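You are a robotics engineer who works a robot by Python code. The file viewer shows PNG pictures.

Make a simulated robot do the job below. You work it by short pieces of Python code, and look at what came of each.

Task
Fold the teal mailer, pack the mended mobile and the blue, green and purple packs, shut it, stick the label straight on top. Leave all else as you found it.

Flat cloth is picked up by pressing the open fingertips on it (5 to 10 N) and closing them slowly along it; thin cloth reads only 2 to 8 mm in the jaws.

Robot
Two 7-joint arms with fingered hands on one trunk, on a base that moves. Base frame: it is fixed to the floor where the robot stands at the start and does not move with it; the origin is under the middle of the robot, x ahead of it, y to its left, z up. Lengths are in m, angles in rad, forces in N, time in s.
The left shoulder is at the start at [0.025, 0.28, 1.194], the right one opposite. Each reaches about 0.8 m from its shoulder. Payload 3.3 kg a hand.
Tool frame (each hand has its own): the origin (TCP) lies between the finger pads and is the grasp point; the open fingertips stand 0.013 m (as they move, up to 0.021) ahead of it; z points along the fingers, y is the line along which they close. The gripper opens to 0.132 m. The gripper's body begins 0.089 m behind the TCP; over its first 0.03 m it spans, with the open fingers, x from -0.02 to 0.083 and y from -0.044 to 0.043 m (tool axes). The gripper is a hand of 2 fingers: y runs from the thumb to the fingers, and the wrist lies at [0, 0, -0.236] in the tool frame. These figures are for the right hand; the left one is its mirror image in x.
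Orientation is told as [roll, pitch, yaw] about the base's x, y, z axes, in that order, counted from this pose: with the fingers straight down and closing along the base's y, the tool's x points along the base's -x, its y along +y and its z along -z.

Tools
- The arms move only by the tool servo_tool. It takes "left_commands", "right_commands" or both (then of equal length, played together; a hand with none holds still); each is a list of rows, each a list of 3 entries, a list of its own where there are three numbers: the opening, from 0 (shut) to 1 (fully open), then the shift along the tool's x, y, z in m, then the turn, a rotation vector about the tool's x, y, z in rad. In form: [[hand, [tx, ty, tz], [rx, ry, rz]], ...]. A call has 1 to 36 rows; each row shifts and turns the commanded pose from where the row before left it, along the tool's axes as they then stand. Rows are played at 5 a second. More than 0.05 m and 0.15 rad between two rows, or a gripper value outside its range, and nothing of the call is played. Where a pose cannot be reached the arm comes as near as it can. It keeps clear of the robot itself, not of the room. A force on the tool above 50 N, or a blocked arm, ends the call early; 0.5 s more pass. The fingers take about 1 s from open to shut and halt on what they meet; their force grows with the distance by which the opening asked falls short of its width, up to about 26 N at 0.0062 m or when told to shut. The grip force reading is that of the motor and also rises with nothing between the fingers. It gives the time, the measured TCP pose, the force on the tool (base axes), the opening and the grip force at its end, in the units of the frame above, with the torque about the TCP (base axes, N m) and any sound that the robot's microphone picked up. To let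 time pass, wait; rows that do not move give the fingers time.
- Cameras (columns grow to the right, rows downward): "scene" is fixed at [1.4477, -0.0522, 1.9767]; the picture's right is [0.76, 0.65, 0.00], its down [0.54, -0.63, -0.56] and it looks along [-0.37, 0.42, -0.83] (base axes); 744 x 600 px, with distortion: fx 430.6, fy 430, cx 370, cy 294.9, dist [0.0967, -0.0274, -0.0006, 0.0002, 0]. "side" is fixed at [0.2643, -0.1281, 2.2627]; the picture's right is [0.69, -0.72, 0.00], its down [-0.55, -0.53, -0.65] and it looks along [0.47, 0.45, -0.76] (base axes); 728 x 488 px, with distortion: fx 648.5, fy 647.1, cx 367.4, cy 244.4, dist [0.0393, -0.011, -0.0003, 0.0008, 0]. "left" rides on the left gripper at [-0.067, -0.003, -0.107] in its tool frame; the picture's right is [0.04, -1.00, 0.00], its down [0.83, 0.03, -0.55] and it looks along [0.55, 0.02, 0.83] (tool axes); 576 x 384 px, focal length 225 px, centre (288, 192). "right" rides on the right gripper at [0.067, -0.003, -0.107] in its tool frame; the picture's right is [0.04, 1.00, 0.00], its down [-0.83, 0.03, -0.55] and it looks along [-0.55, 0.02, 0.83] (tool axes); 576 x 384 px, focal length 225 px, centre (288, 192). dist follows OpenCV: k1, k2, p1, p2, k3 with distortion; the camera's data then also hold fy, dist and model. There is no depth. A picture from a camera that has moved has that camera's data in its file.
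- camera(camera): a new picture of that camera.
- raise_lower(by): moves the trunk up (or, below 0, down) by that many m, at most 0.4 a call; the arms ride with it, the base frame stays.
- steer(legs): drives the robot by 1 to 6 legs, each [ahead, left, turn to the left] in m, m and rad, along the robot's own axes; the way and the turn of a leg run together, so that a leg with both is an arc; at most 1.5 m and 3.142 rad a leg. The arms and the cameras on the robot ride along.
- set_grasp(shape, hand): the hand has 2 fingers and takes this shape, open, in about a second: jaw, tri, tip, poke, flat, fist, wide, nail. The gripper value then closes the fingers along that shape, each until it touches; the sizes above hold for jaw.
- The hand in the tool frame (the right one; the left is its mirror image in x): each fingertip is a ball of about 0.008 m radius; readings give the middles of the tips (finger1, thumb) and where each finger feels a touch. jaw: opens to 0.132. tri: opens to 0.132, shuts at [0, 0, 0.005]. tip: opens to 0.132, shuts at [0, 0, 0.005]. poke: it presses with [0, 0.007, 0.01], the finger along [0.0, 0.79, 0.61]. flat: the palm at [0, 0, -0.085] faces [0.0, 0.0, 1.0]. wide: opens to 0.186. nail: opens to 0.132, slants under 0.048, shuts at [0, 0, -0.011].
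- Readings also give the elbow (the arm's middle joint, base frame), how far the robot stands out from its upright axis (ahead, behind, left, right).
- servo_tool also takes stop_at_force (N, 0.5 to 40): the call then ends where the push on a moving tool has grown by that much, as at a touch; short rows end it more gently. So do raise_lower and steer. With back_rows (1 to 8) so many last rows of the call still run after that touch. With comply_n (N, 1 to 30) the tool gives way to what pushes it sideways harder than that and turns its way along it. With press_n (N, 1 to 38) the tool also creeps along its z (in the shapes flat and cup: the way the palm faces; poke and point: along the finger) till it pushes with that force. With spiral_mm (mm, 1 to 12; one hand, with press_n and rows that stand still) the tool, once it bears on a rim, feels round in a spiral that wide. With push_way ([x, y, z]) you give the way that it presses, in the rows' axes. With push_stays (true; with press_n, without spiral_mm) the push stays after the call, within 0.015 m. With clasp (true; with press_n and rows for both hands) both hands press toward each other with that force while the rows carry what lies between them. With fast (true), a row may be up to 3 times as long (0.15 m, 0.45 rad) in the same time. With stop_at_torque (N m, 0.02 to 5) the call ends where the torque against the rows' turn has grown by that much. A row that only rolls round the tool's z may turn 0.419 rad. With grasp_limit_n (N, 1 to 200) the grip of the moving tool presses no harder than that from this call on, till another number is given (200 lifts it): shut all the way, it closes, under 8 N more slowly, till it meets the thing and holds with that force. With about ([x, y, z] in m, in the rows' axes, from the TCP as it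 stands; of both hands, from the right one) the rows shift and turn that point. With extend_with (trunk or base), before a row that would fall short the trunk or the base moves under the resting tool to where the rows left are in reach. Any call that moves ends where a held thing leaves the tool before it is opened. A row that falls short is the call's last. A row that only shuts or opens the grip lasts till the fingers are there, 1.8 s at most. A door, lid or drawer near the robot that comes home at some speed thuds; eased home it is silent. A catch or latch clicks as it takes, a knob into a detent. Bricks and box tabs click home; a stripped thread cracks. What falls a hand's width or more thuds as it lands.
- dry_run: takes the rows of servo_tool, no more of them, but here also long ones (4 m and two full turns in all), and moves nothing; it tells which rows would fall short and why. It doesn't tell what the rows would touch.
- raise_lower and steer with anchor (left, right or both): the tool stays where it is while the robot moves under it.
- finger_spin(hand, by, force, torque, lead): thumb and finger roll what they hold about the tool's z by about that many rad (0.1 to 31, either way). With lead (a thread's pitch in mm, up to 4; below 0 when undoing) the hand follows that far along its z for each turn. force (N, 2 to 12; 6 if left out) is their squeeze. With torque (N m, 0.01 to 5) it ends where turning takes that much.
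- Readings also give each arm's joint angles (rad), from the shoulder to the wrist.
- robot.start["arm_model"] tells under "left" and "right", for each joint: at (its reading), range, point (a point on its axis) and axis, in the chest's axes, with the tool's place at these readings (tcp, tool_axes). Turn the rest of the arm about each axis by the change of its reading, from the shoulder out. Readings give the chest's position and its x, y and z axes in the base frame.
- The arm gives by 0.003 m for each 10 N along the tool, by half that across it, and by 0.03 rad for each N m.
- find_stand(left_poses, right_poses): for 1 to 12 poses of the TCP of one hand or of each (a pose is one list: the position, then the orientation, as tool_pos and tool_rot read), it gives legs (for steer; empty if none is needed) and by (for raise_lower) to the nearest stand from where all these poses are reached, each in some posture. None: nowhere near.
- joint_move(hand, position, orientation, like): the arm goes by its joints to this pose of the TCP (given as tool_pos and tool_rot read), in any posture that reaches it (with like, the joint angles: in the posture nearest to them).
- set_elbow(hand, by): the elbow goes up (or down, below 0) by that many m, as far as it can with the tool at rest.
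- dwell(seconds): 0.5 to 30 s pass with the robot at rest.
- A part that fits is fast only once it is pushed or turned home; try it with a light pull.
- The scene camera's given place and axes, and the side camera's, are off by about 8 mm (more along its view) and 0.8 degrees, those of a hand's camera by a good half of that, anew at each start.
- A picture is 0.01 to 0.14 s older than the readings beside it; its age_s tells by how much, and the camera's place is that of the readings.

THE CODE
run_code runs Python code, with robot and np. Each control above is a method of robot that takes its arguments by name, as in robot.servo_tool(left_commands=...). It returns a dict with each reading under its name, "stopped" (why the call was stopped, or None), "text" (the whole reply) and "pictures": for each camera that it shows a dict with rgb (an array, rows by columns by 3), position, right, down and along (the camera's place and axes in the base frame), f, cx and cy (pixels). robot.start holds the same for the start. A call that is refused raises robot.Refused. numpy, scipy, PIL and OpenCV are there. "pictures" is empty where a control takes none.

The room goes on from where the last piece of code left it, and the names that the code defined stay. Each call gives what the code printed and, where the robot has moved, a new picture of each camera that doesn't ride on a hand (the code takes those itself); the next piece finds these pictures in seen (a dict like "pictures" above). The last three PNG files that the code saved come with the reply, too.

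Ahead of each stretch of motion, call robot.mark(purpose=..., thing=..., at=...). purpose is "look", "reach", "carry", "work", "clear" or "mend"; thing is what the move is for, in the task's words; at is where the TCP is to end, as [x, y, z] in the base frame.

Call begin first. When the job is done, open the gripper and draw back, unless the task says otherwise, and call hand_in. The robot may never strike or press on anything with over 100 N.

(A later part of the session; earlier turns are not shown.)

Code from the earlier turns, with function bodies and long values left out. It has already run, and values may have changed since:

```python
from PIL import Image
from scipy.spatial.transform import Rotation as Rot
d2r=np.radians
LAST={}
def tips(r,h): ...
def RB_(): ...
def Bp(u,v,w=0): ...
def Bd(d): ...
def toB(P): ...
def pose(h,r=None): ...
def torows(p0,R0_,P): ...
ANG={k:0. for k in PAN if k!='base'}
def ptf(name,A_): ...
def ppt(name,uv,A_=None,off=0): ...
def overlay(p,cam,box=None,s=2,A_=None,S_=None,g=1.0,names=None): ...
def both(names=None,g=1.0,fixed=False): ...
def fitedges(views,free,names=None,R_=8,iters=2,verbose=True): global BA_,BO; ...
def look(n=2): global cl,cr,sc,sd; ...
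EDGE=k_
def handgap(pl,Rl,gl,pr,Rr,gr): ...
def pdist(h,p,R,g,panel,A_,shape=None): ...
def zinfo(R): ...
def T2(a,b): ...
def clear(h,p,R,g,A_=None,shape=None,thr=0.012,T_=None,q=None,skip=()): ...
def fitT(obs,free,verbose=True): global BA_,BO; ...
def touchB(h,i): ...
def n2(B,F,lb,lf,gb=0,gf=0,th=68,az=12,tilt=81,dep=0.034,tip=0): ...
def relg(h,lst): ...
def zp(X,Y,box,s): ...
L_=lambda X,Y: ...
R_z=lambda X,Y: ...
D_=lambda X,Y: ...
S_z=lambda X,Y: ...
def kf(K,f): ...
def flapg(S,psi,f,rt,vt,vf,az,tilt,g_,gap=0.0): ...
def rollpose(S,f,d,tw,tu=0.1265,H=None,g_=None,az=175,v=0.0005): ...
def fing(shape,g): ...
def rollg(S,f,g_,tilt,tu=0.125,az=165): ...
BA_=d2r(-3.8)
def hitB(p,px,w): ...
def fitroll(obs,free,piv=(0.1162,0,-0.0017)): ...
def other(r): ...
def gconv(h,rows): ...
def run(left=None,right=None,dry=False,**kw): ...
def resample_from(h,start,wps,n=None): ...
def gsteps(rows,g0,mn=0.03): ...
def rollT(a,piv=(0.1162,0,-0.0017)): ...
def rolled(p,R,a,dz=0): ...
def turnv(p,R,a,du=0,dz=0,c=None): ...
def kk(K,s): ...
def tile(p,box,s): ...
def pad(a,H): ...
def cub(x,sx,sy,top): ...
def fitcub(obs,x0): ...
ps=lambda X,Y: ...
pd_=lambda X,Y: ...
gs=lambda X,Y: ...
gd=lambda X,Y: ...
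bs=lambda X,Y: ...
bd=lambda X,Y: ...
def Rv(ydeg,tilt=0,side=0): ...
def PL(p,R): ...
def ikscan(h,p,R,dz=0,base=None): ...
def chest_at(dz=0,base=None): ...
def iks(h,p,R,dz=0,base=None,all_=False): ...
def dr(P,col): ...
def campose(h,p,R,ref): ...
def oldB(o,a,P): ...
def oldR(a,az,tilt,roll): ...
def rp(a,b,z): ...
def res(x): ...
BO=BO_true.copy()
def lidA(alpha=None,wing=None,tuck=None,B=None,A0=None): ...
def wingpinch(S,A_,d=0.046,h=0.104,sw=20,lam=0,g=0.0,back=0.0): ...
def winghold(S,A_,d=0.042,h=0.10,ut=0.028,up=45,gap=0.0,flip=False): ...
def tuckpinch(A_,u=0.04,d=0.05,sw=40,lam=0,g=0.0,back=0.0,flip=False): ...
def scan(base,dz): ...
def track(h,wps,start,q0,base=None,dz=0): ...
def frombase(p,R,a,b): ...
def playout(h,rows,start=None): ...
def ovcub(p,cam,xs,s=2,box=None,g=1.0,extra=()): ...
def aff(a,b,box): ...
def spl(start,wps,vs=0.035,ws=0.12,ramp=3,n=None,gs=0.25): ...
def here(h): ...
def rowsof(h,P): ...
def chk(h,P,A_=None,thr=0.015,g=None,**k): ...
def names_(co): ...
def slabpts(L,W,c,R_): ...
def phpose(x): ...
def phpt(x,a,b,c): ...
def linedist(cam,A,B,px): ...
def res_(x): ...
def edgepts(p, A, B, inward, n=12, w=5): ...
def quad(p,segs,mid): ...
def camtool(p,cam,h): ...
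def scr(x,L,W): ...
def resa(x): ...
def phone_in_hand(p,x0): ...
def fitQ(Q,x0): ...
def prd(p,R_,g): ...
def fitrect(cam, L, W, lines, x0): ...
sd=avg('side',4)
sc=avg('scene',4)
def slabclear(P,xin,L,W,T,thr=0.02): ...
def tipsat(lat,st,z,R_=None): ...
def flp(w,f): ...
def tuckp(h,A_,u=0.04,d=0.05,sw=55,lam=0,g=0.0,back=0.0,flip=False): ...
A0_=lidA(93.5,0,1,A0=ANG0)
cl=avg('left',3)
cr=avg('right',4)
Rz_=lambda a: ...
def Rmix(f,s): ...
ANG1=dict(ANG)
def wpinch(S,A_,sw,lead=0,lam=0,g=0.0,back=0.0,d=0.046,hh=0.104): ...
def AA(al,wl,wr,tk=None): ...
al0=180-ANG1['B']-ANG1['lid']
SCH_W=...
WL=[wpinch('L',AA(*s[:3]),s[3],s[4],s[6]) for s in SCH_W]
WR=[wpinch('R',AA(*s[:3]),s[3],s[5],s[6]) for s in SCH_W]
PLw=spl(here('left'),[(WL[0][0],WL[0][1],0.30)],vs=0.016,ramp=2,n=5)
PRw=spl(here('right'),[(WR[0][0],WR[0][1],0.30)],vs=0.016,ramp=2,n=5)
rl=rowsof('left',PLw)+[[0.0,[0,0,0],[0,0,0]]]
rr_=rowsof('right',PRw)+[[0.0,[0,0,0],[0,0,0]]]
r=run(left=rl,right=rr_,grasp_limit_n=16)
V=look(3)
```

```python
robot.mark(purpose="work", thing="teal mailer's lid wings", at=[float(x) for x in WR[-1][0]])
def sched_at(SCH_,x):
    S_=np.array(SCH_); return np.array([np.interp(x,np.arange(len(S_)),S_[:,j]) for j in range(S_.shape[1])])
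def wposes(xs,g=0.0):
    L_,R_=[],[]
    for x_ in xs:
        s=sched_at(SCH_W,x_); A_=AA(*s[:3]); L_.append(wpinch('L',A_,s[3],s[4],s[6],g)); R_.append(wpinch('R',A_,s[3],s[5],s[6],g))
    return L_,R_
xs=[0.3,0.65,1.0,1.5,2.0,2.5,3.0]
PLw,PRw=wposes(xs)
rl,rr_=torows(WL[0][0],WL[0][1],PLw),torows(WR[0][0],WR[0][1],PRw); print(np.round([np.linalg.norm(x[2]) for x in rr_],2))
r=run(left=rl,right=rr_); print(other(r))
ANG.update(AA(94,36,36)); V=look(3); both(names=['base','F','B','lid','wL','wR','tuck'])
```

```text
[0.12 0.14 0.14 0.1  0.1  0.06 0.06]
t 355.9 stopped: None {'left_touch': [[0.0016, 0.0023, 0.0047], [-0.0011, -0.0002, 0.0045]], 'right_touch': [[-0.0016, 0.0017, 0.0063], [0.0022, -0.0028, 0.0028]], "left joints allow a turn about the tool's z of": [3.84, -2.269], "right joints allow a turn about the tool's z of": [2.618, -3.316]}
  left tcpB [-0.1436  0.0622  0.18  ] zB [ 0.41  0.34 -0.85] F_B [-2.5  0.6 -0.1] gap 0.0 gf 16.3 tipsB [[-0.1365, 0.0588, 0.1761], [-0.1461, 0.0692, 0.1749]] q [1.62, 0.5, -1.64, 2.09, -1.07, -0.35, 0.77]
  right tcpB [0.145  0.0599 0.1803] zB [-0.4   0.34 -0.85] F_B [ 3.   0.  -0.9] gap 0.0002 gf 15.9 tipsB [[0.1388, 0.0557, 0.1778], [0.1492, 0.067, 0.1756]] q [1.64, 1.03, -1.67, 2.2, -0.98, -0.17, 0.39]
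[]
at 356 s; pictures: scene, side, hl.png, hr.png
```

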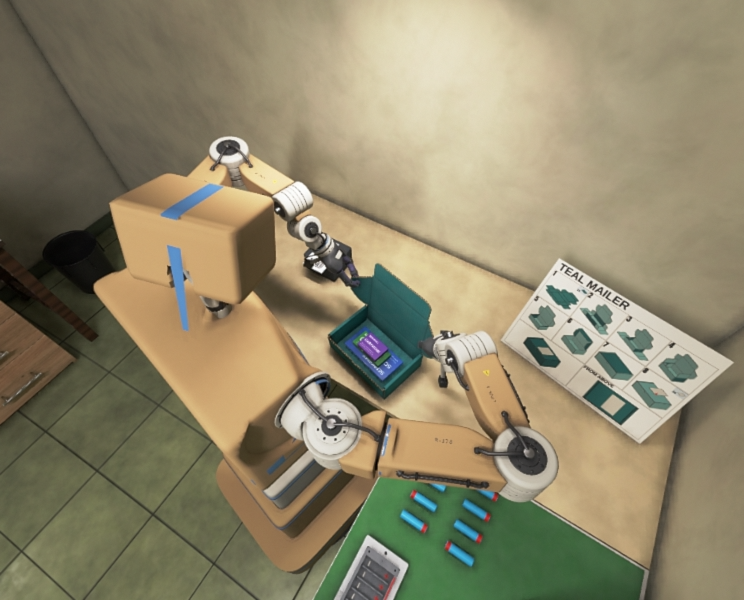

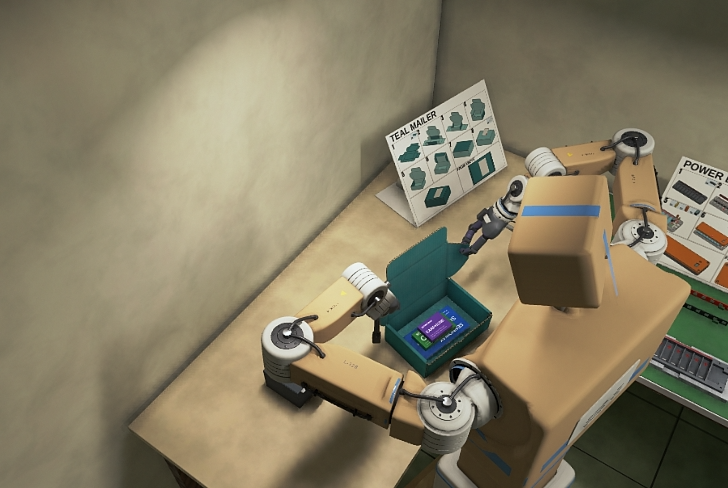

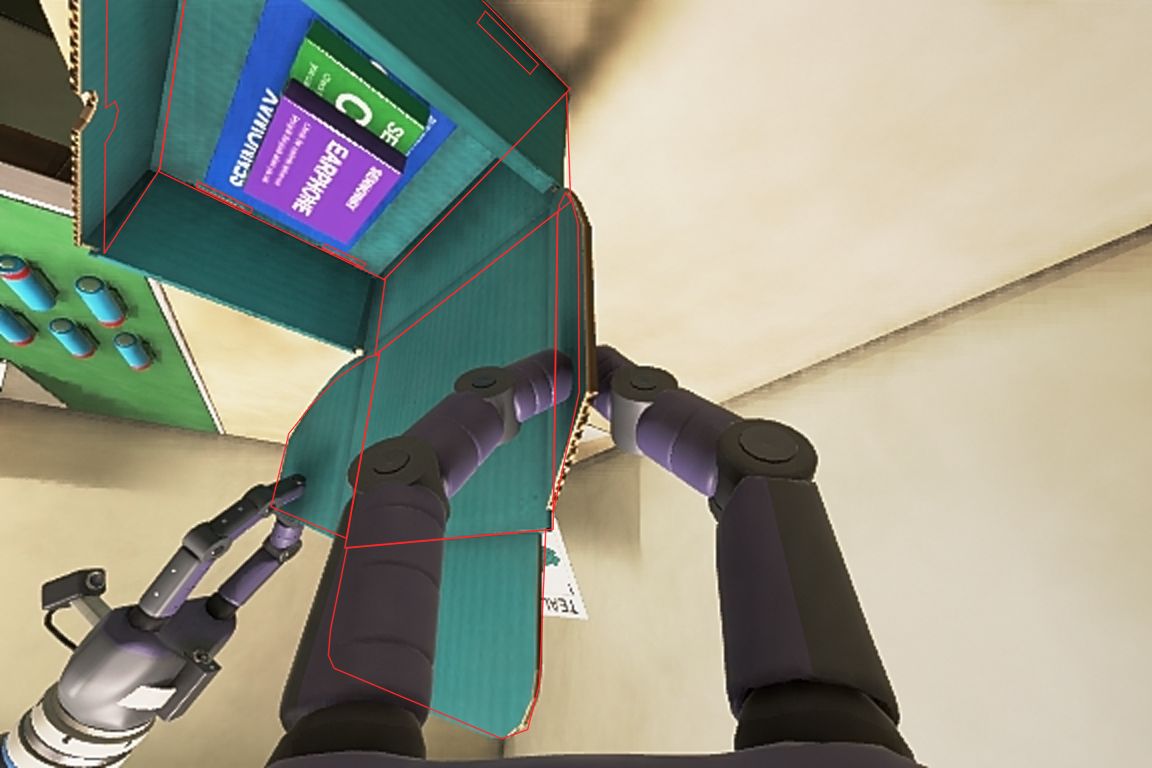

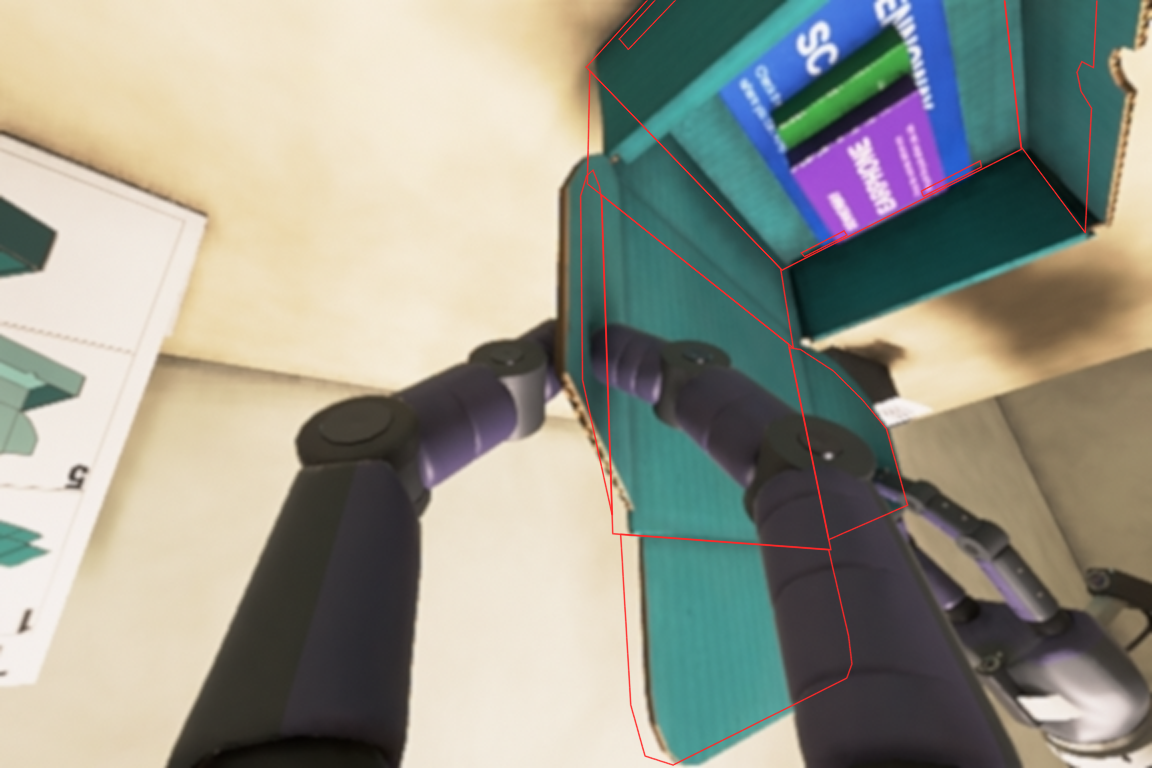

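```python
ANG['F']=80; al_=94; ANG['B']=90; ANG['lid']=180-92-90
fitedges(V,['x','y','yaw','B','lid','wL','wR','tuck','F'],names=['F','B','lid','wL','wR','tuck'],iters=4,R_=10)
both(names=['base','F','B','lid','wL','wR','tuck']); nm_=['base','F','B','lid','wL','wR','tuck']
Image.fromarray(np.hstack([overlay(sc,'scene',(310,235,470,415),5,names=nm_),overlay(sd,'side',(360,205,520,385),5,names=nm_)])).save('c.png')
```

```text
n [59, 61, 60, 59] rms 1.24 [1.079  0.3943 0.821 ] -5.42 {'B': np.float64(83.7), 'lid': np.float64(2.5), 'wL': np.float64(30.4), 'wR': np.float64(24.4), 'tuck': np.float64(-1.6), 'F': np.float64(86.6)}
at 356 s; pictures: hl.png, hr.png, c.png
```

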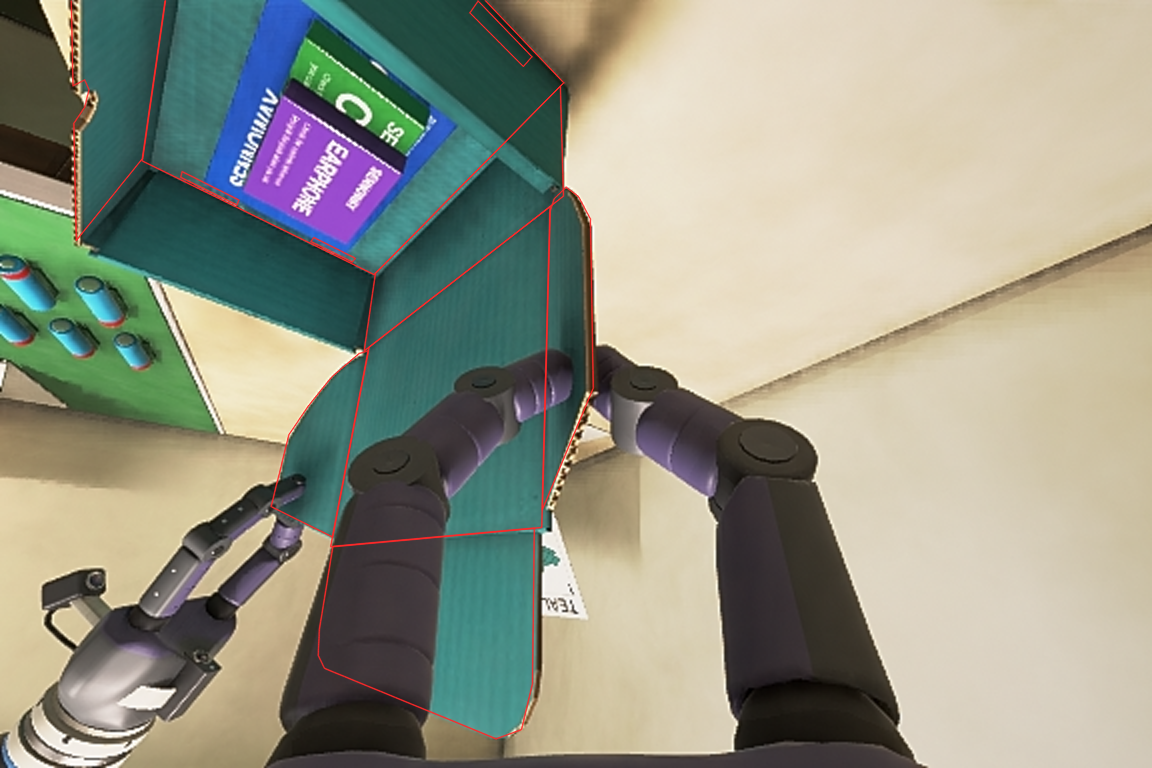

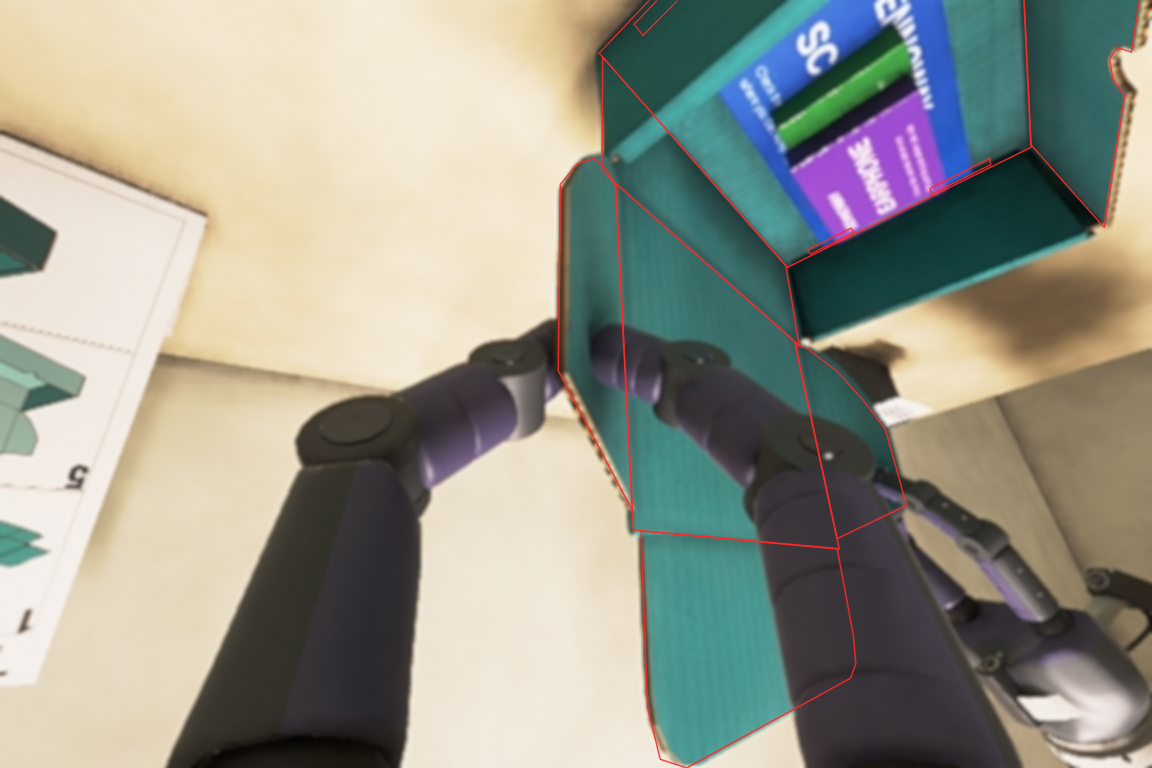

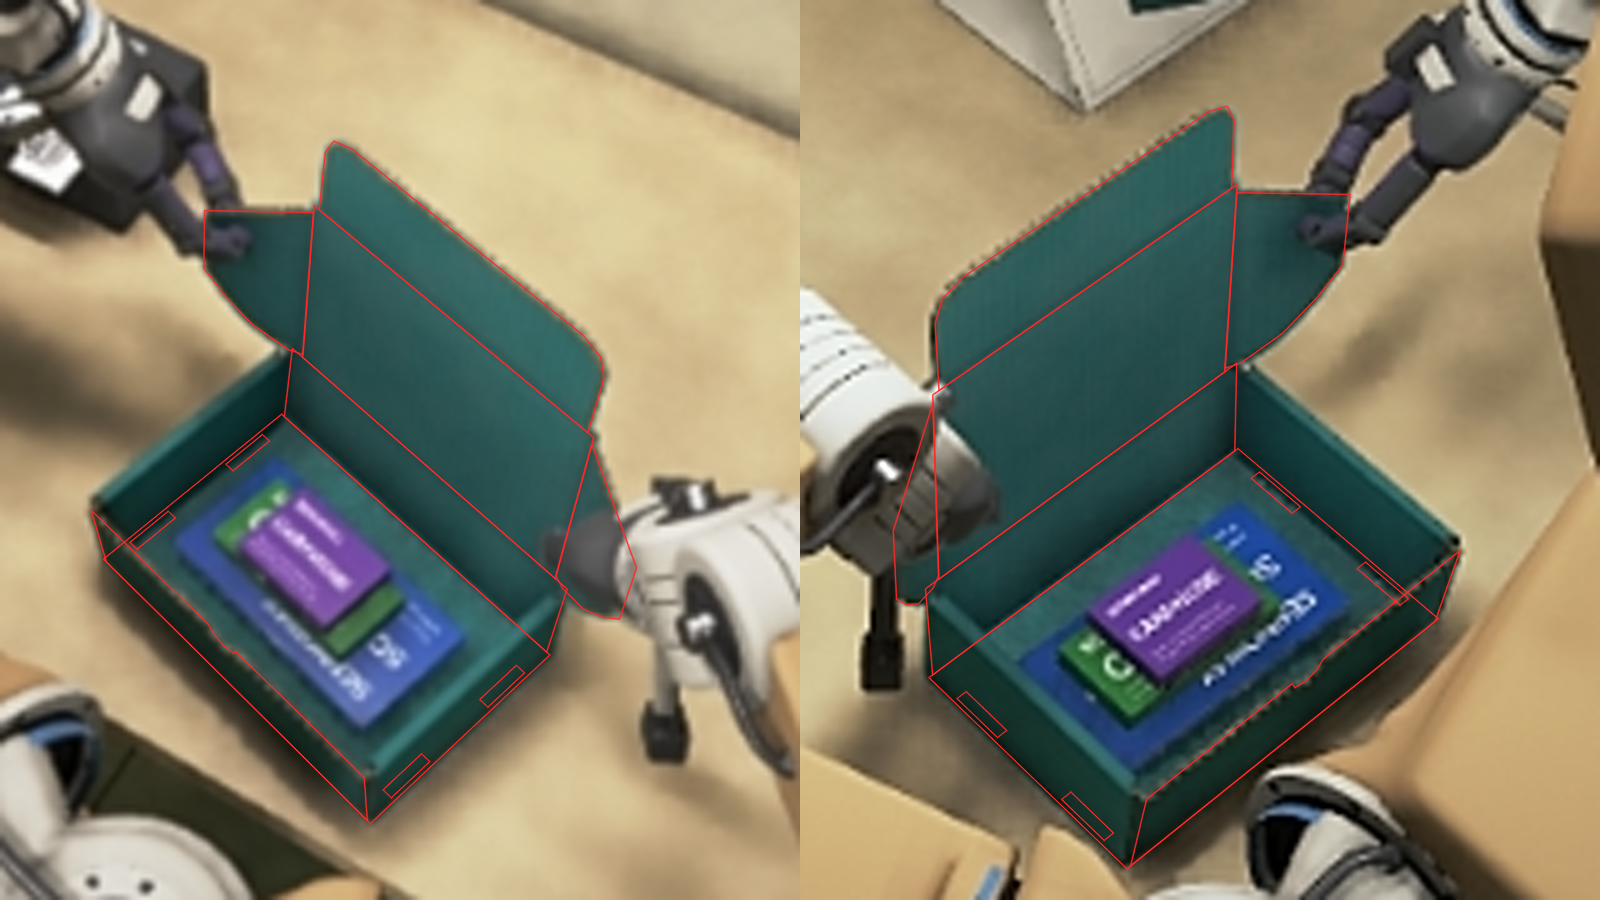

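```python
yb=np.degrees(BA_); ANG1=dict(ANG); al0=180-ANG['B']-ANG['lid']
PIN={}
for S,h in(('L','left'),('R','right')):
    m_=toB(tips(LAST,h).mean(0)); Rp_,tp=ptf('w'+S,ANG); Lc=(m_-tp)@Rp_; PIN[S]=(abs(Lc[0])-0.103,Lc[1]-0.145); print(h,m_.round(4),Lc.round(4),PIN[S])
print(al0,[np.polyval(EDGE,p_[0])-p_[1] for p_ in(Bp(0.115,-0.076,0),Bp(-0.115,-0.076,0))])
SCH_W=[(al0,ANG['wL'],ANG['wR'],34,17,24,2),(93,50,48,30,8,10,4),(92.5,72,72,26,0,0,6),(92,101,101,20,-11,-11,9)]
def wposes(xs,g=0.0,dz=0):
    L_,R_=[],[]
    for x_ in xs:
        s=sched_at(SCH_W,x_); A_=AA(*s[:3]); L_.append(wpinch('L',A_,s[3],s[4],s[6],g,d=PIN['L'][0],hh=PIN['L'][1])); R_.append(wpinch('R',A_,s[3],s[5],s[6],g,d=PIN['R'][0],hh=PIN['R'][1]))
    return L_,R_
(l0,),(r0,)=wposes([0])
for h,w in(('left',l0),('right',r0)): print(h,((pose(h)[0]-w[0])@RB_()*1000).round(1),np.degrees(Rot.from_matrix(w[1].T@pose(h)[1]).as_rotvec()).round(1))
xs=[0.2,0.55,1.0,1.4,1.8,2.15,2.45,2.7,2.9,3.0]
PLw,PRw=wposes(xs)
rl,rr_=torows(l0[0],l0[1],PLw),torows(r0[0],r0[1],PRw); print(np.round([np.linalg.norm(x[2]) for x in rr_],2))
rr=run(left=rl,right=rr_,dry=True)
```

```text
left [-0.1411  0.0679  0.1755] [-0.1465  0.2488 -0.0012] (np.float64(0.04351275738661885), np.float64(0.10376119819419322))
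right [0.1442 0.0704 0.1767] [ 0.1481  0.2502 -0.0002] (np.float64(0.045121601250913065), np.float64(0.10516238280469828))
93.843323075016 [np.float64(-0.020726444873617245), np.float64(-0.08037001550874845)]
left [-0.9 -0.2  1.1] [ 0.6  0.4 -0.6]
right [-0.9 -0.7  0.2] [-0.4 -0.  -0.6]
[0.03 0.06 0.07 0.09 0.1  0.09 0.09 0.08 0.06 0.03]
DRY 10 every row is in reach
left fingertips at the last pose, as now bent (base frame): [[0.995, 0.445, 0.997], [0.981, 0.447, 0.995]]
right fingertips at the last pose, as now bent (base frame): [[1.168, 0.425, 1.0], [1.182, 0.425, 0.997]]
at 356 s; pictures: scene, side
```

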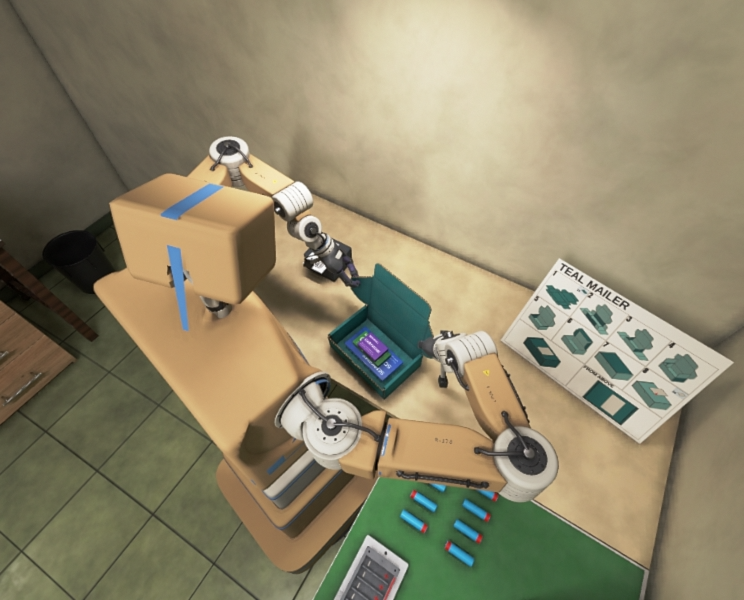

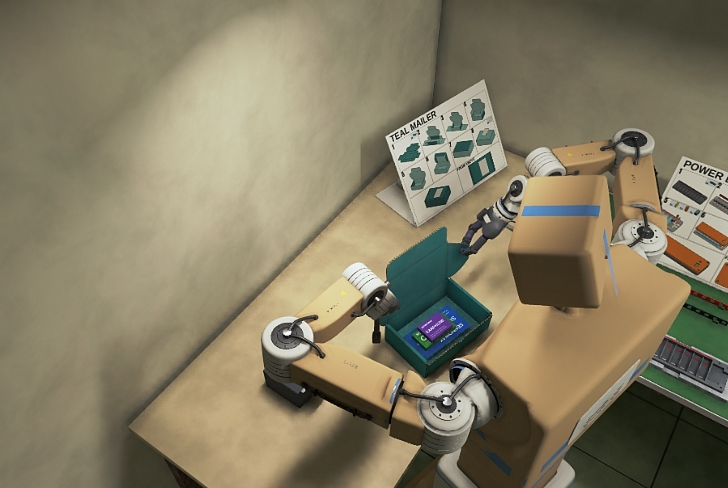

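```python
r=run(left=rl,right=rr_); print(other(r),r['left_torque'],r['right_torque'])
ANG.update(AA(92,99,99)); V=look(3)
fitedges(V,['x','y','yaw','B','lid','wL','wR','tuck','F'],names=['F','B','lid','wL','wR','tuck'],iters=3,R_=10)
both(names=nm_)
Image.fromarray(np.hstack([overlay(sc,'scene',(310,235,470,415),5,names=nm_),overlay(sd,'side',(360,205,520,385),5,names=nm_)])).save('c.png')
```

```text
t 358.2 stopped: None {'left_touch': [[-0.0005, 0.0026, 0.0042], [0.001, -0.0009, 0.0044]], 'right_touch': [[0.001, 0.0022, 0.0032], [-0.0008, -0.002, 0.005]], "left joints allow a turn about the tool's z of": [5.061, -1.222], "right joints allow a turn about the tool's z of": [1.396, -4.712]}
  left tcpB [-0.098   0.0408  0.1818] zB [ 0.15  0.32 -0.94] F_B [-3.4  1.   5.1] gap 0.0 gf 16.1 tipsB [[-0.0891, 0.0424, 0.1783], [-0.1036, 0.0418, 0.1771]] q [1.84, 0.03, -1.78, 1.91, -1.24, -0.18, 1.85]
  right tcpB [0.0958 0.0387 0.1821] zB [-0.16  0.3  -0.94] F_B [ 3.7 -0.6 -1.8] gap 0.0001 gf 16.4 tipsB [[0.0881, 0.0397, 0.1787], [0.1025, 0.04, 0.1777]] q [1.86, 0.55, -1.83, 2.26, -1.21, -0.22, 1.67]
[] [0.12, 0.07, 0.08] [0.07, -0.11, -0.09]
n [36, 31, 26, 17] rms 0.64 [1.0758 0.3854 0.821 ] -5.77 {'B': np.float64(78.6), 'lid': np.float64(8.5), 'wL': np.float64(101.6), 'wR': np.float64(101.0), 'tuck': np.float64(-2.5), 'F': np.float64(86.6)}
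at 358 s; pictures: scene, side, hl.png, hr.png, c.png
```

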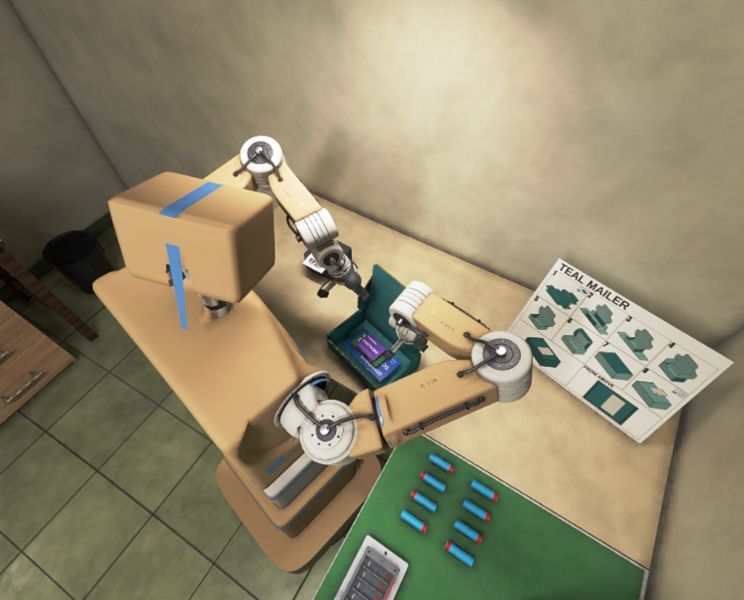

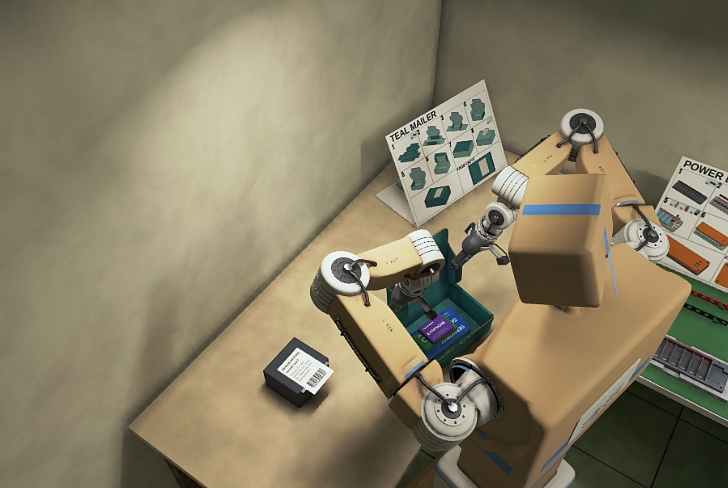

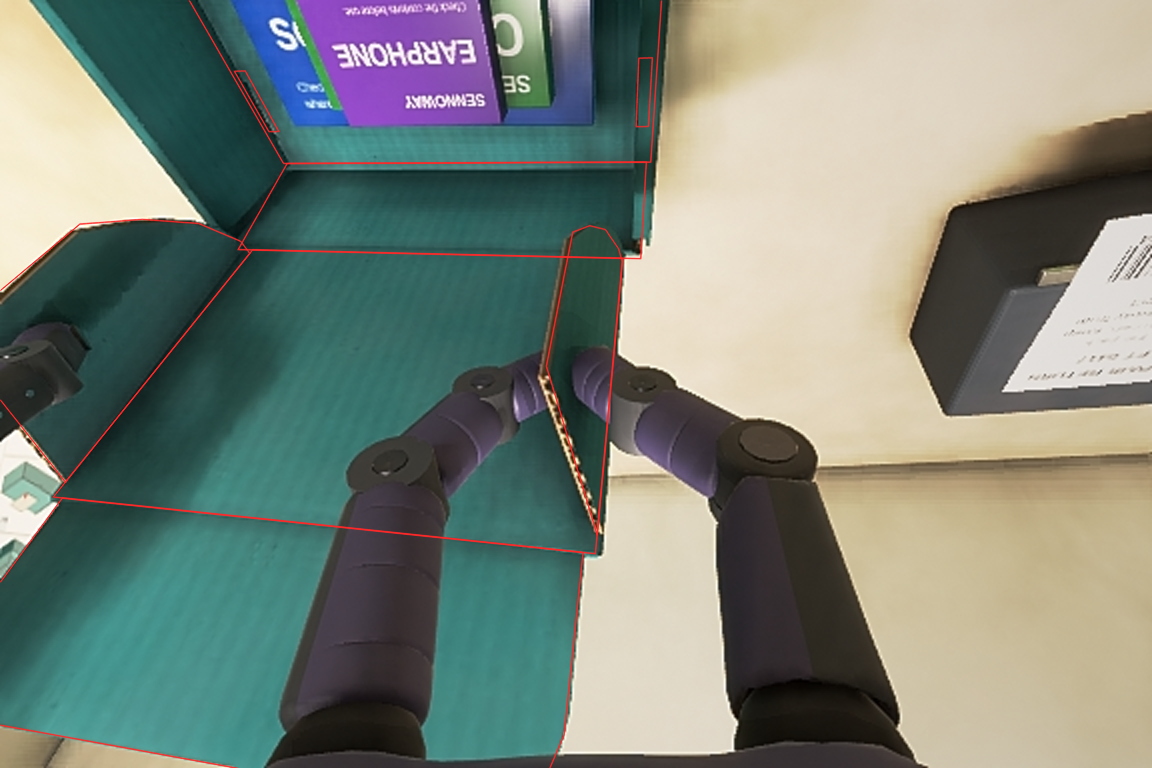

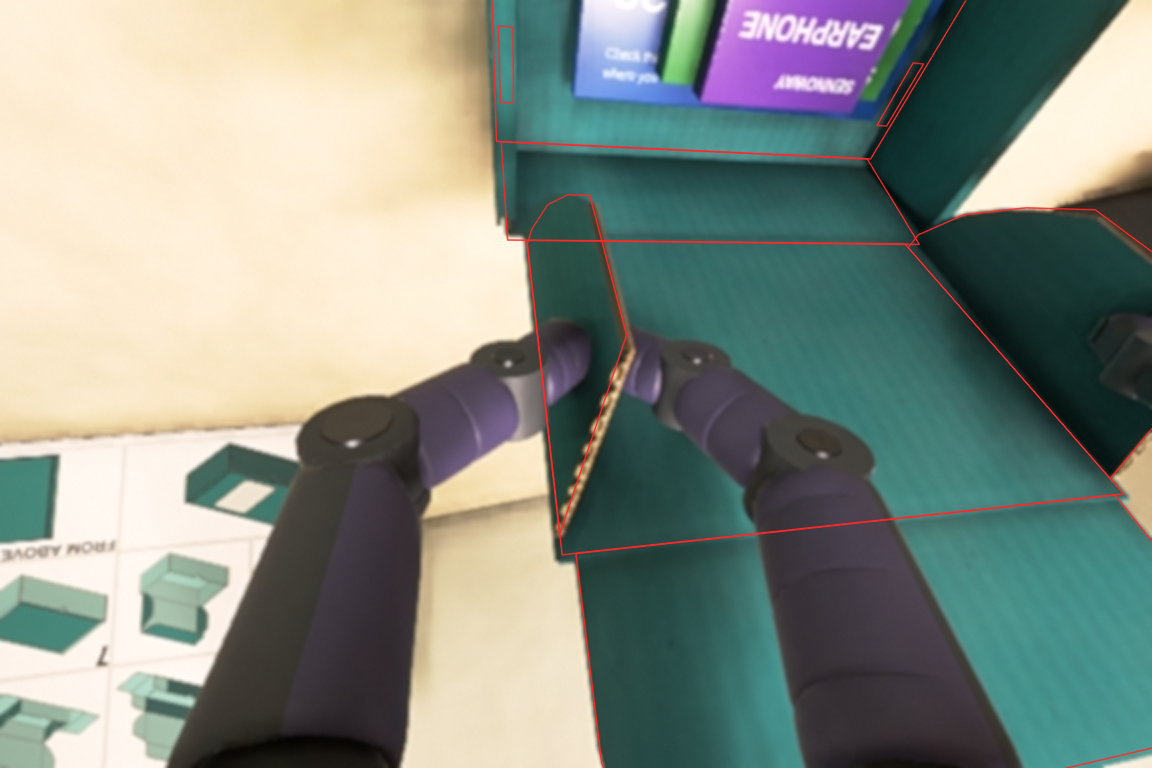

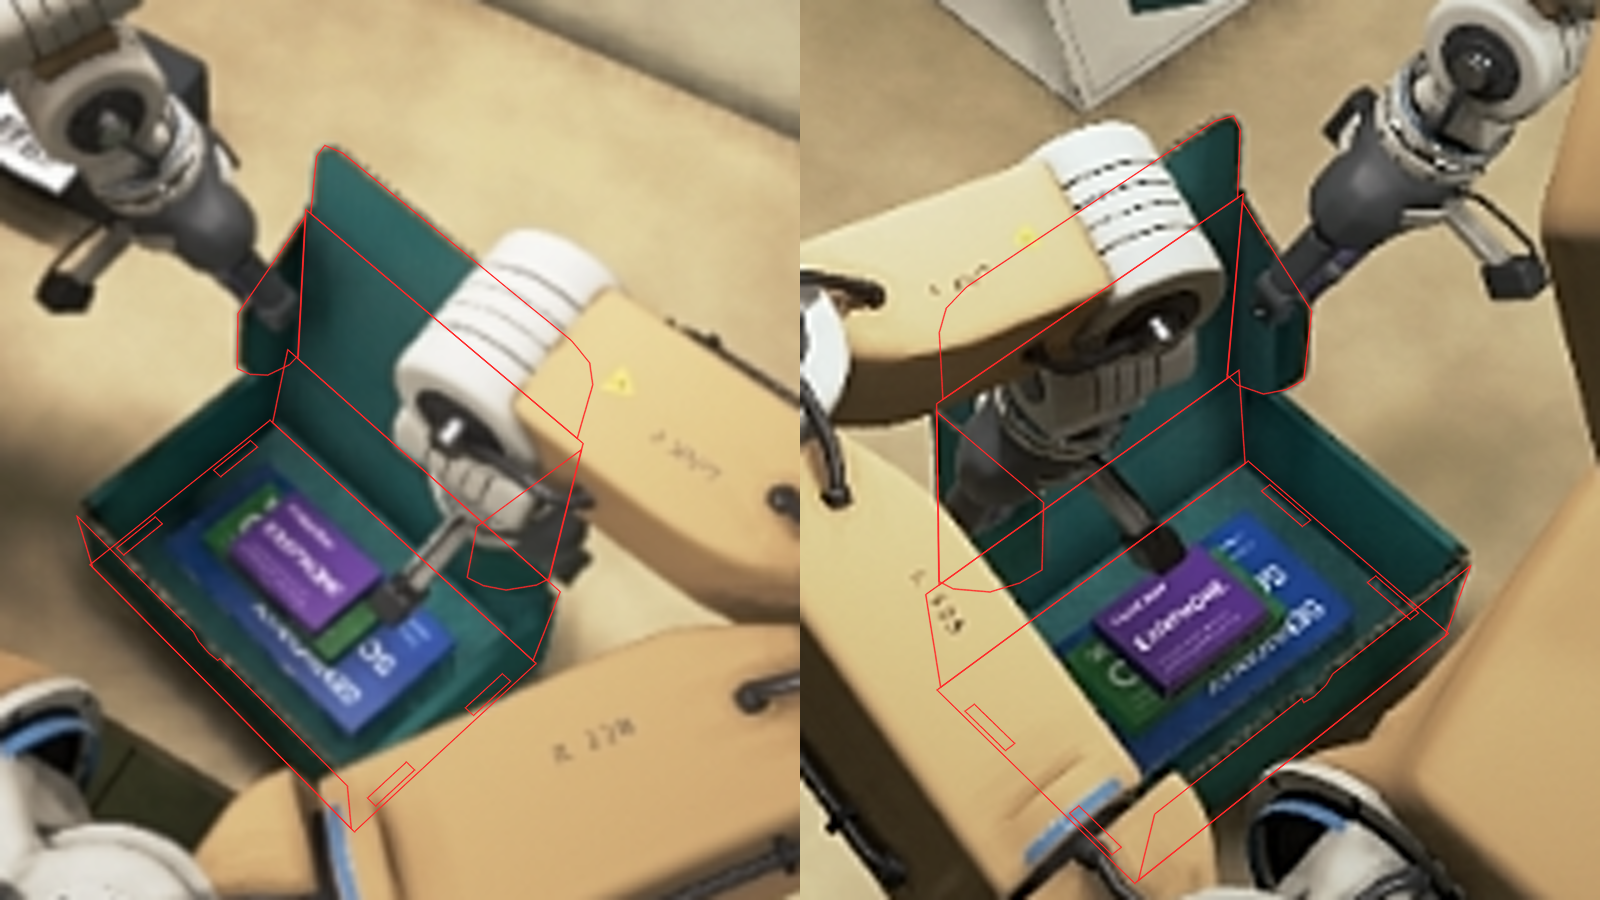

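```python
sv=(BO.copy(),BA_,dict(ANG))
BO=np.array([1.079,0.3943,0.821]); BA_=d2r(-5.42)
(l3,),(r3,)=wposes([3.0]); xs=[2.85,2.55,2.25,2.0,1.85]
PLw,PRw=wposes(xs); n_=len(xs)
PLw=[(p_+np.array([0,0,0.0016])*min(1,(i+1)/2)+Bd([0,0.002,0])*(i+1)/n_,R_,g_) for i,(p_,R_,g_) in enumerate(PLw)]
PRw=[(p_+np.array([0,0,-0.0002])+Bd([0,0.002,0])*(i+1)/n_,R_,g_) for i,(p_,R_,g_) in enumerate(PRw)]
rl,rr_=torows(l3[0],l3[1],PLw),torows(r3[0],r3[1],PRw)
BO,BA_=sv[0],sv[1]
r=run(left=rl,right=rr_); print(other(r))
robot.mark(purpose="clear", thing="teal mailer's lid wings", at=[float(x) for x in pose('right')[0]+[0.02,0,0.04]])
r=run(left=[[0.30,[0,0,0],[0,0,0]]],right=[[0.30,[0,0,0],[0,0,0]]]); print(r.get('left_touch'),r.get('right_touch'),other(r))
ANG.update(wL=62,wR=62); V=look(3)
fitedges(V,['x','y','yaw','B','lid','wL','wR','tuck','F'],names=['F','B','lid','wL','wR','tuck'],iters=4,R_=12)
both(names=nm_)
Image.fromarray(np.hstack([overlay(sc,'scene',(310,235,470,415),5,names=nm_),overlay(sd,'side',(360,205,520,385),5,names=nm_)])).save('c.png')
```

```text
t 359.7 stopped: None {'left_touch': [[0.0003, 0.0032, 0.0033], [0.0001, 0.0003, 0.0055]], 'right_touch': [[-0.0005, 0.0018, 0.0039], [0.0, -0.0008, 0.0039]], "left joints allow a turn about the tool's z of": [4.538, -1.571], "right joints allow a turn about the tool's z of": [1.745, -4.014]}
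  left tcpB [-0.1184  0.0552  0.1834] zB [ 0.24  0.35 -0.91] F_B [-1.8 -0.1  0.7] gap 0.0 gf 16.0 tipsB [[-0.1095, 0.0543, 0.1798], [-0.1234, 0.0585, 0.179]] q [1.83, 0.21, -1.82, 2.06, -1.13, -0.29, 1.45]
  right tcpB [0.1209 0.0537 0.1822] zB [-0.26  0.34 -0.91] F_B [ 1.4 -0.5  0.3] gap 0.0002 gf 16.3 tipsB [[0.1133, 0.0526, 0.1786], [0.1268, 0.0577, 0.1782]] q [1.82, 0.77, -1.83, 2.31, -1.11, -0.28, 1.14]
[]
t 361.7 stopped: None {'left_mean force': [-0.36, -0.16, 0.34], 'right_mean force': [0.45, -0.13, -0.15], "left joints allow a turn about the tool's z of": [4.538, -1.571], "right joints allow a turn about the tool's z of": [1.745, -4.014]}
  left tcpB [-0.1182  0.0555  0.1831] zB [ 0.24  0.35 -0.91] F_B [-0.1 -0.3 -0.2] gap 0.0398 gf 0.0 tipsB [[-0.0912, 0.0468, 0.1811], [-0.1427, 0.0678, 0.1758]] q [1.83, 0.2, -1.82, 2.06, -1.13, -0.29, 1.45]
  right tcpB [0.1215 0.054  0.1815] zB [-0.26  0.34 -0.91] F_B [ 0.2  0.4 -0.2] gap 0.0403 gf 0.1 tipsB [[0.0947, 0.0445, 0.1804], [0.1465, 0.0661, 0.174]] q [1.82, 0.76, -1.83, 2.32, -1.11, -0.28, 1.14]
None None []
n [42, 49, 65, 41] rms 1.21 [1.0767 0.3815 0.821 ] -5.84 {'B': np.float64(76.8), 'lid': np.float64(8.7), 'wL': np.float64(49.9), 'wR': np.float64(49.4), 'tuck': np.float64(-4.0), 'F': np.float64(86.6)}
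at 362 s; pictures: scene, side, hl.png, hr.png, c.png
```

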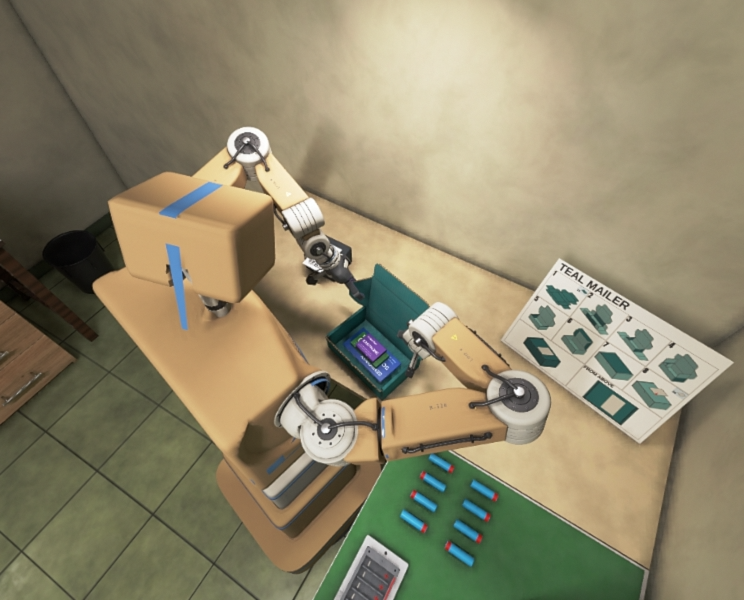

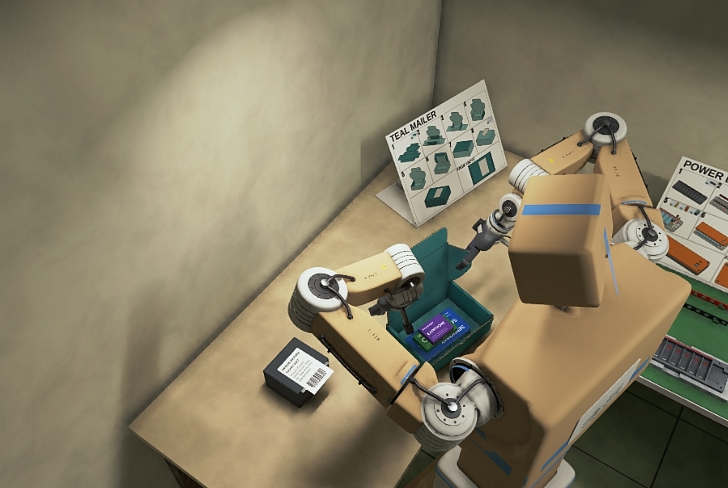

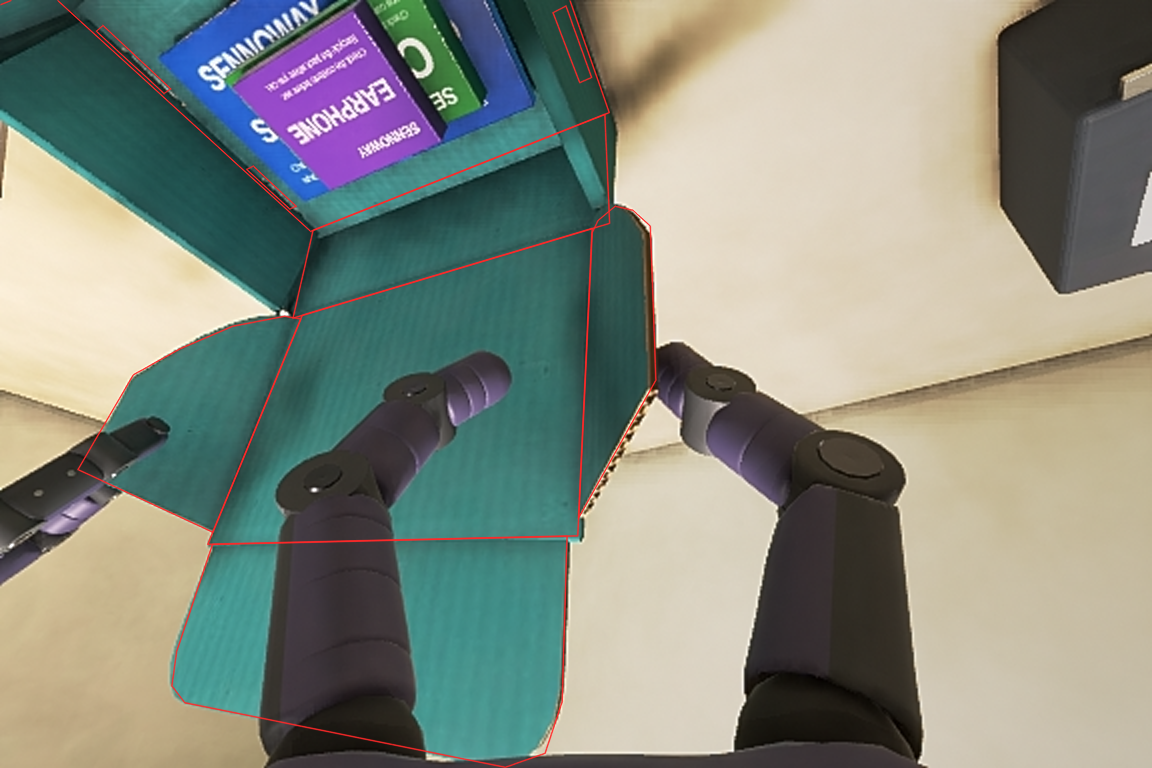

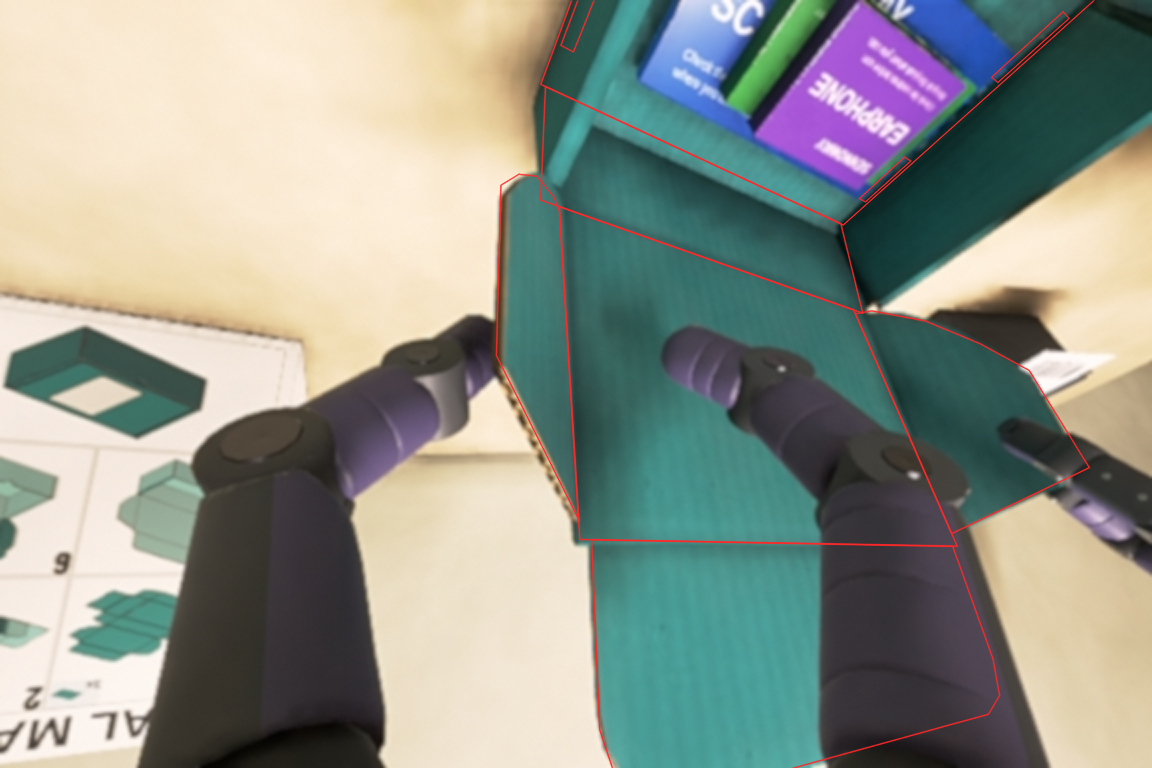

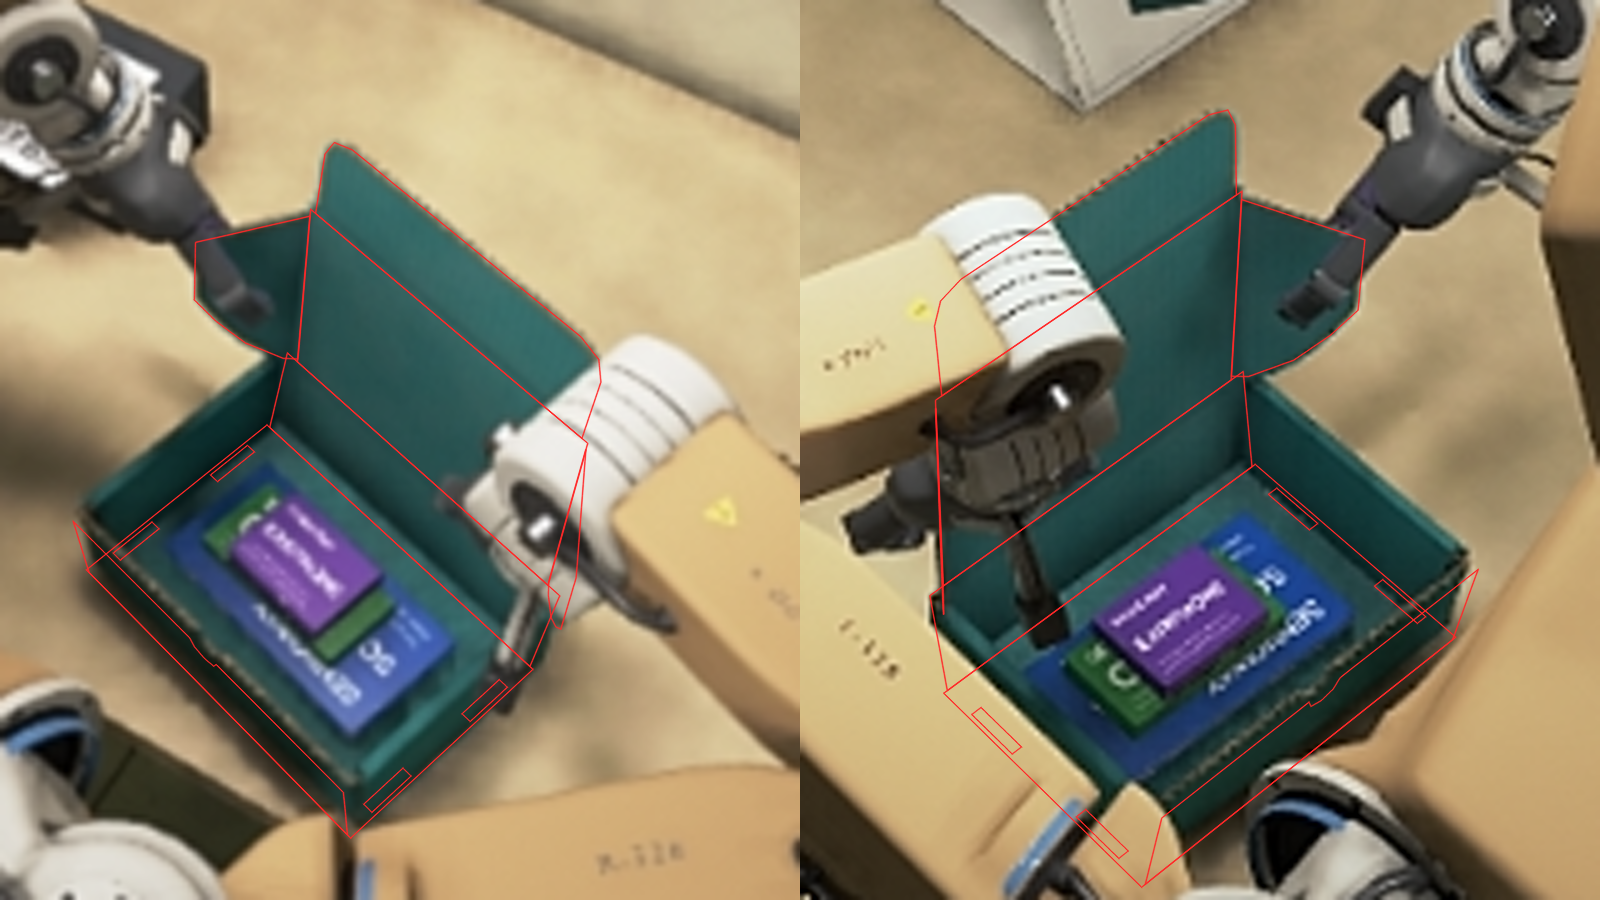

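```python
BO=np.array([1.0772,0.3885,0.821]); ANG['B']=83.0; ANG['lid']=180-94.5-83.0; ANG['tuck']=-1
fitedges(V,['x','y','yaw','lid','wL','wR','tuck'],names=['F','B','lid','wL','wR','tuck'],iters=4,R_=6)
both(names=nm_)
Image.fromarray(np.hstack([overlay(sc,'scene',(310,235,470,415),5,names=nm_),overlay(sd,'side',(360,205,520,385),5,names=nm_)])).save('c.png')
yb=np.degrees(BA_); ANG1=dict(ANG); al0=180-ANG['B']-ANG['lid']; print(al0,[np.polyval(EDGE,p_[0])-p_[1] for p_ in(Bp(0.115,-0.076,0),)])
```

```text
n [42, 49, 61, 42] rms 1.13 [1.0775 0.3887 0.821 ] -5.92 {'lid': np.float64(2.7), 'wL': np.float64(49.8), 'wR': np.float64(49.4), 'tuck': np.float64(-5.4)}
94.28516437532964 [np.float64(-0.014601086265282281)]
at 362 s; pictures: hl.png, hr.png, c.png
```

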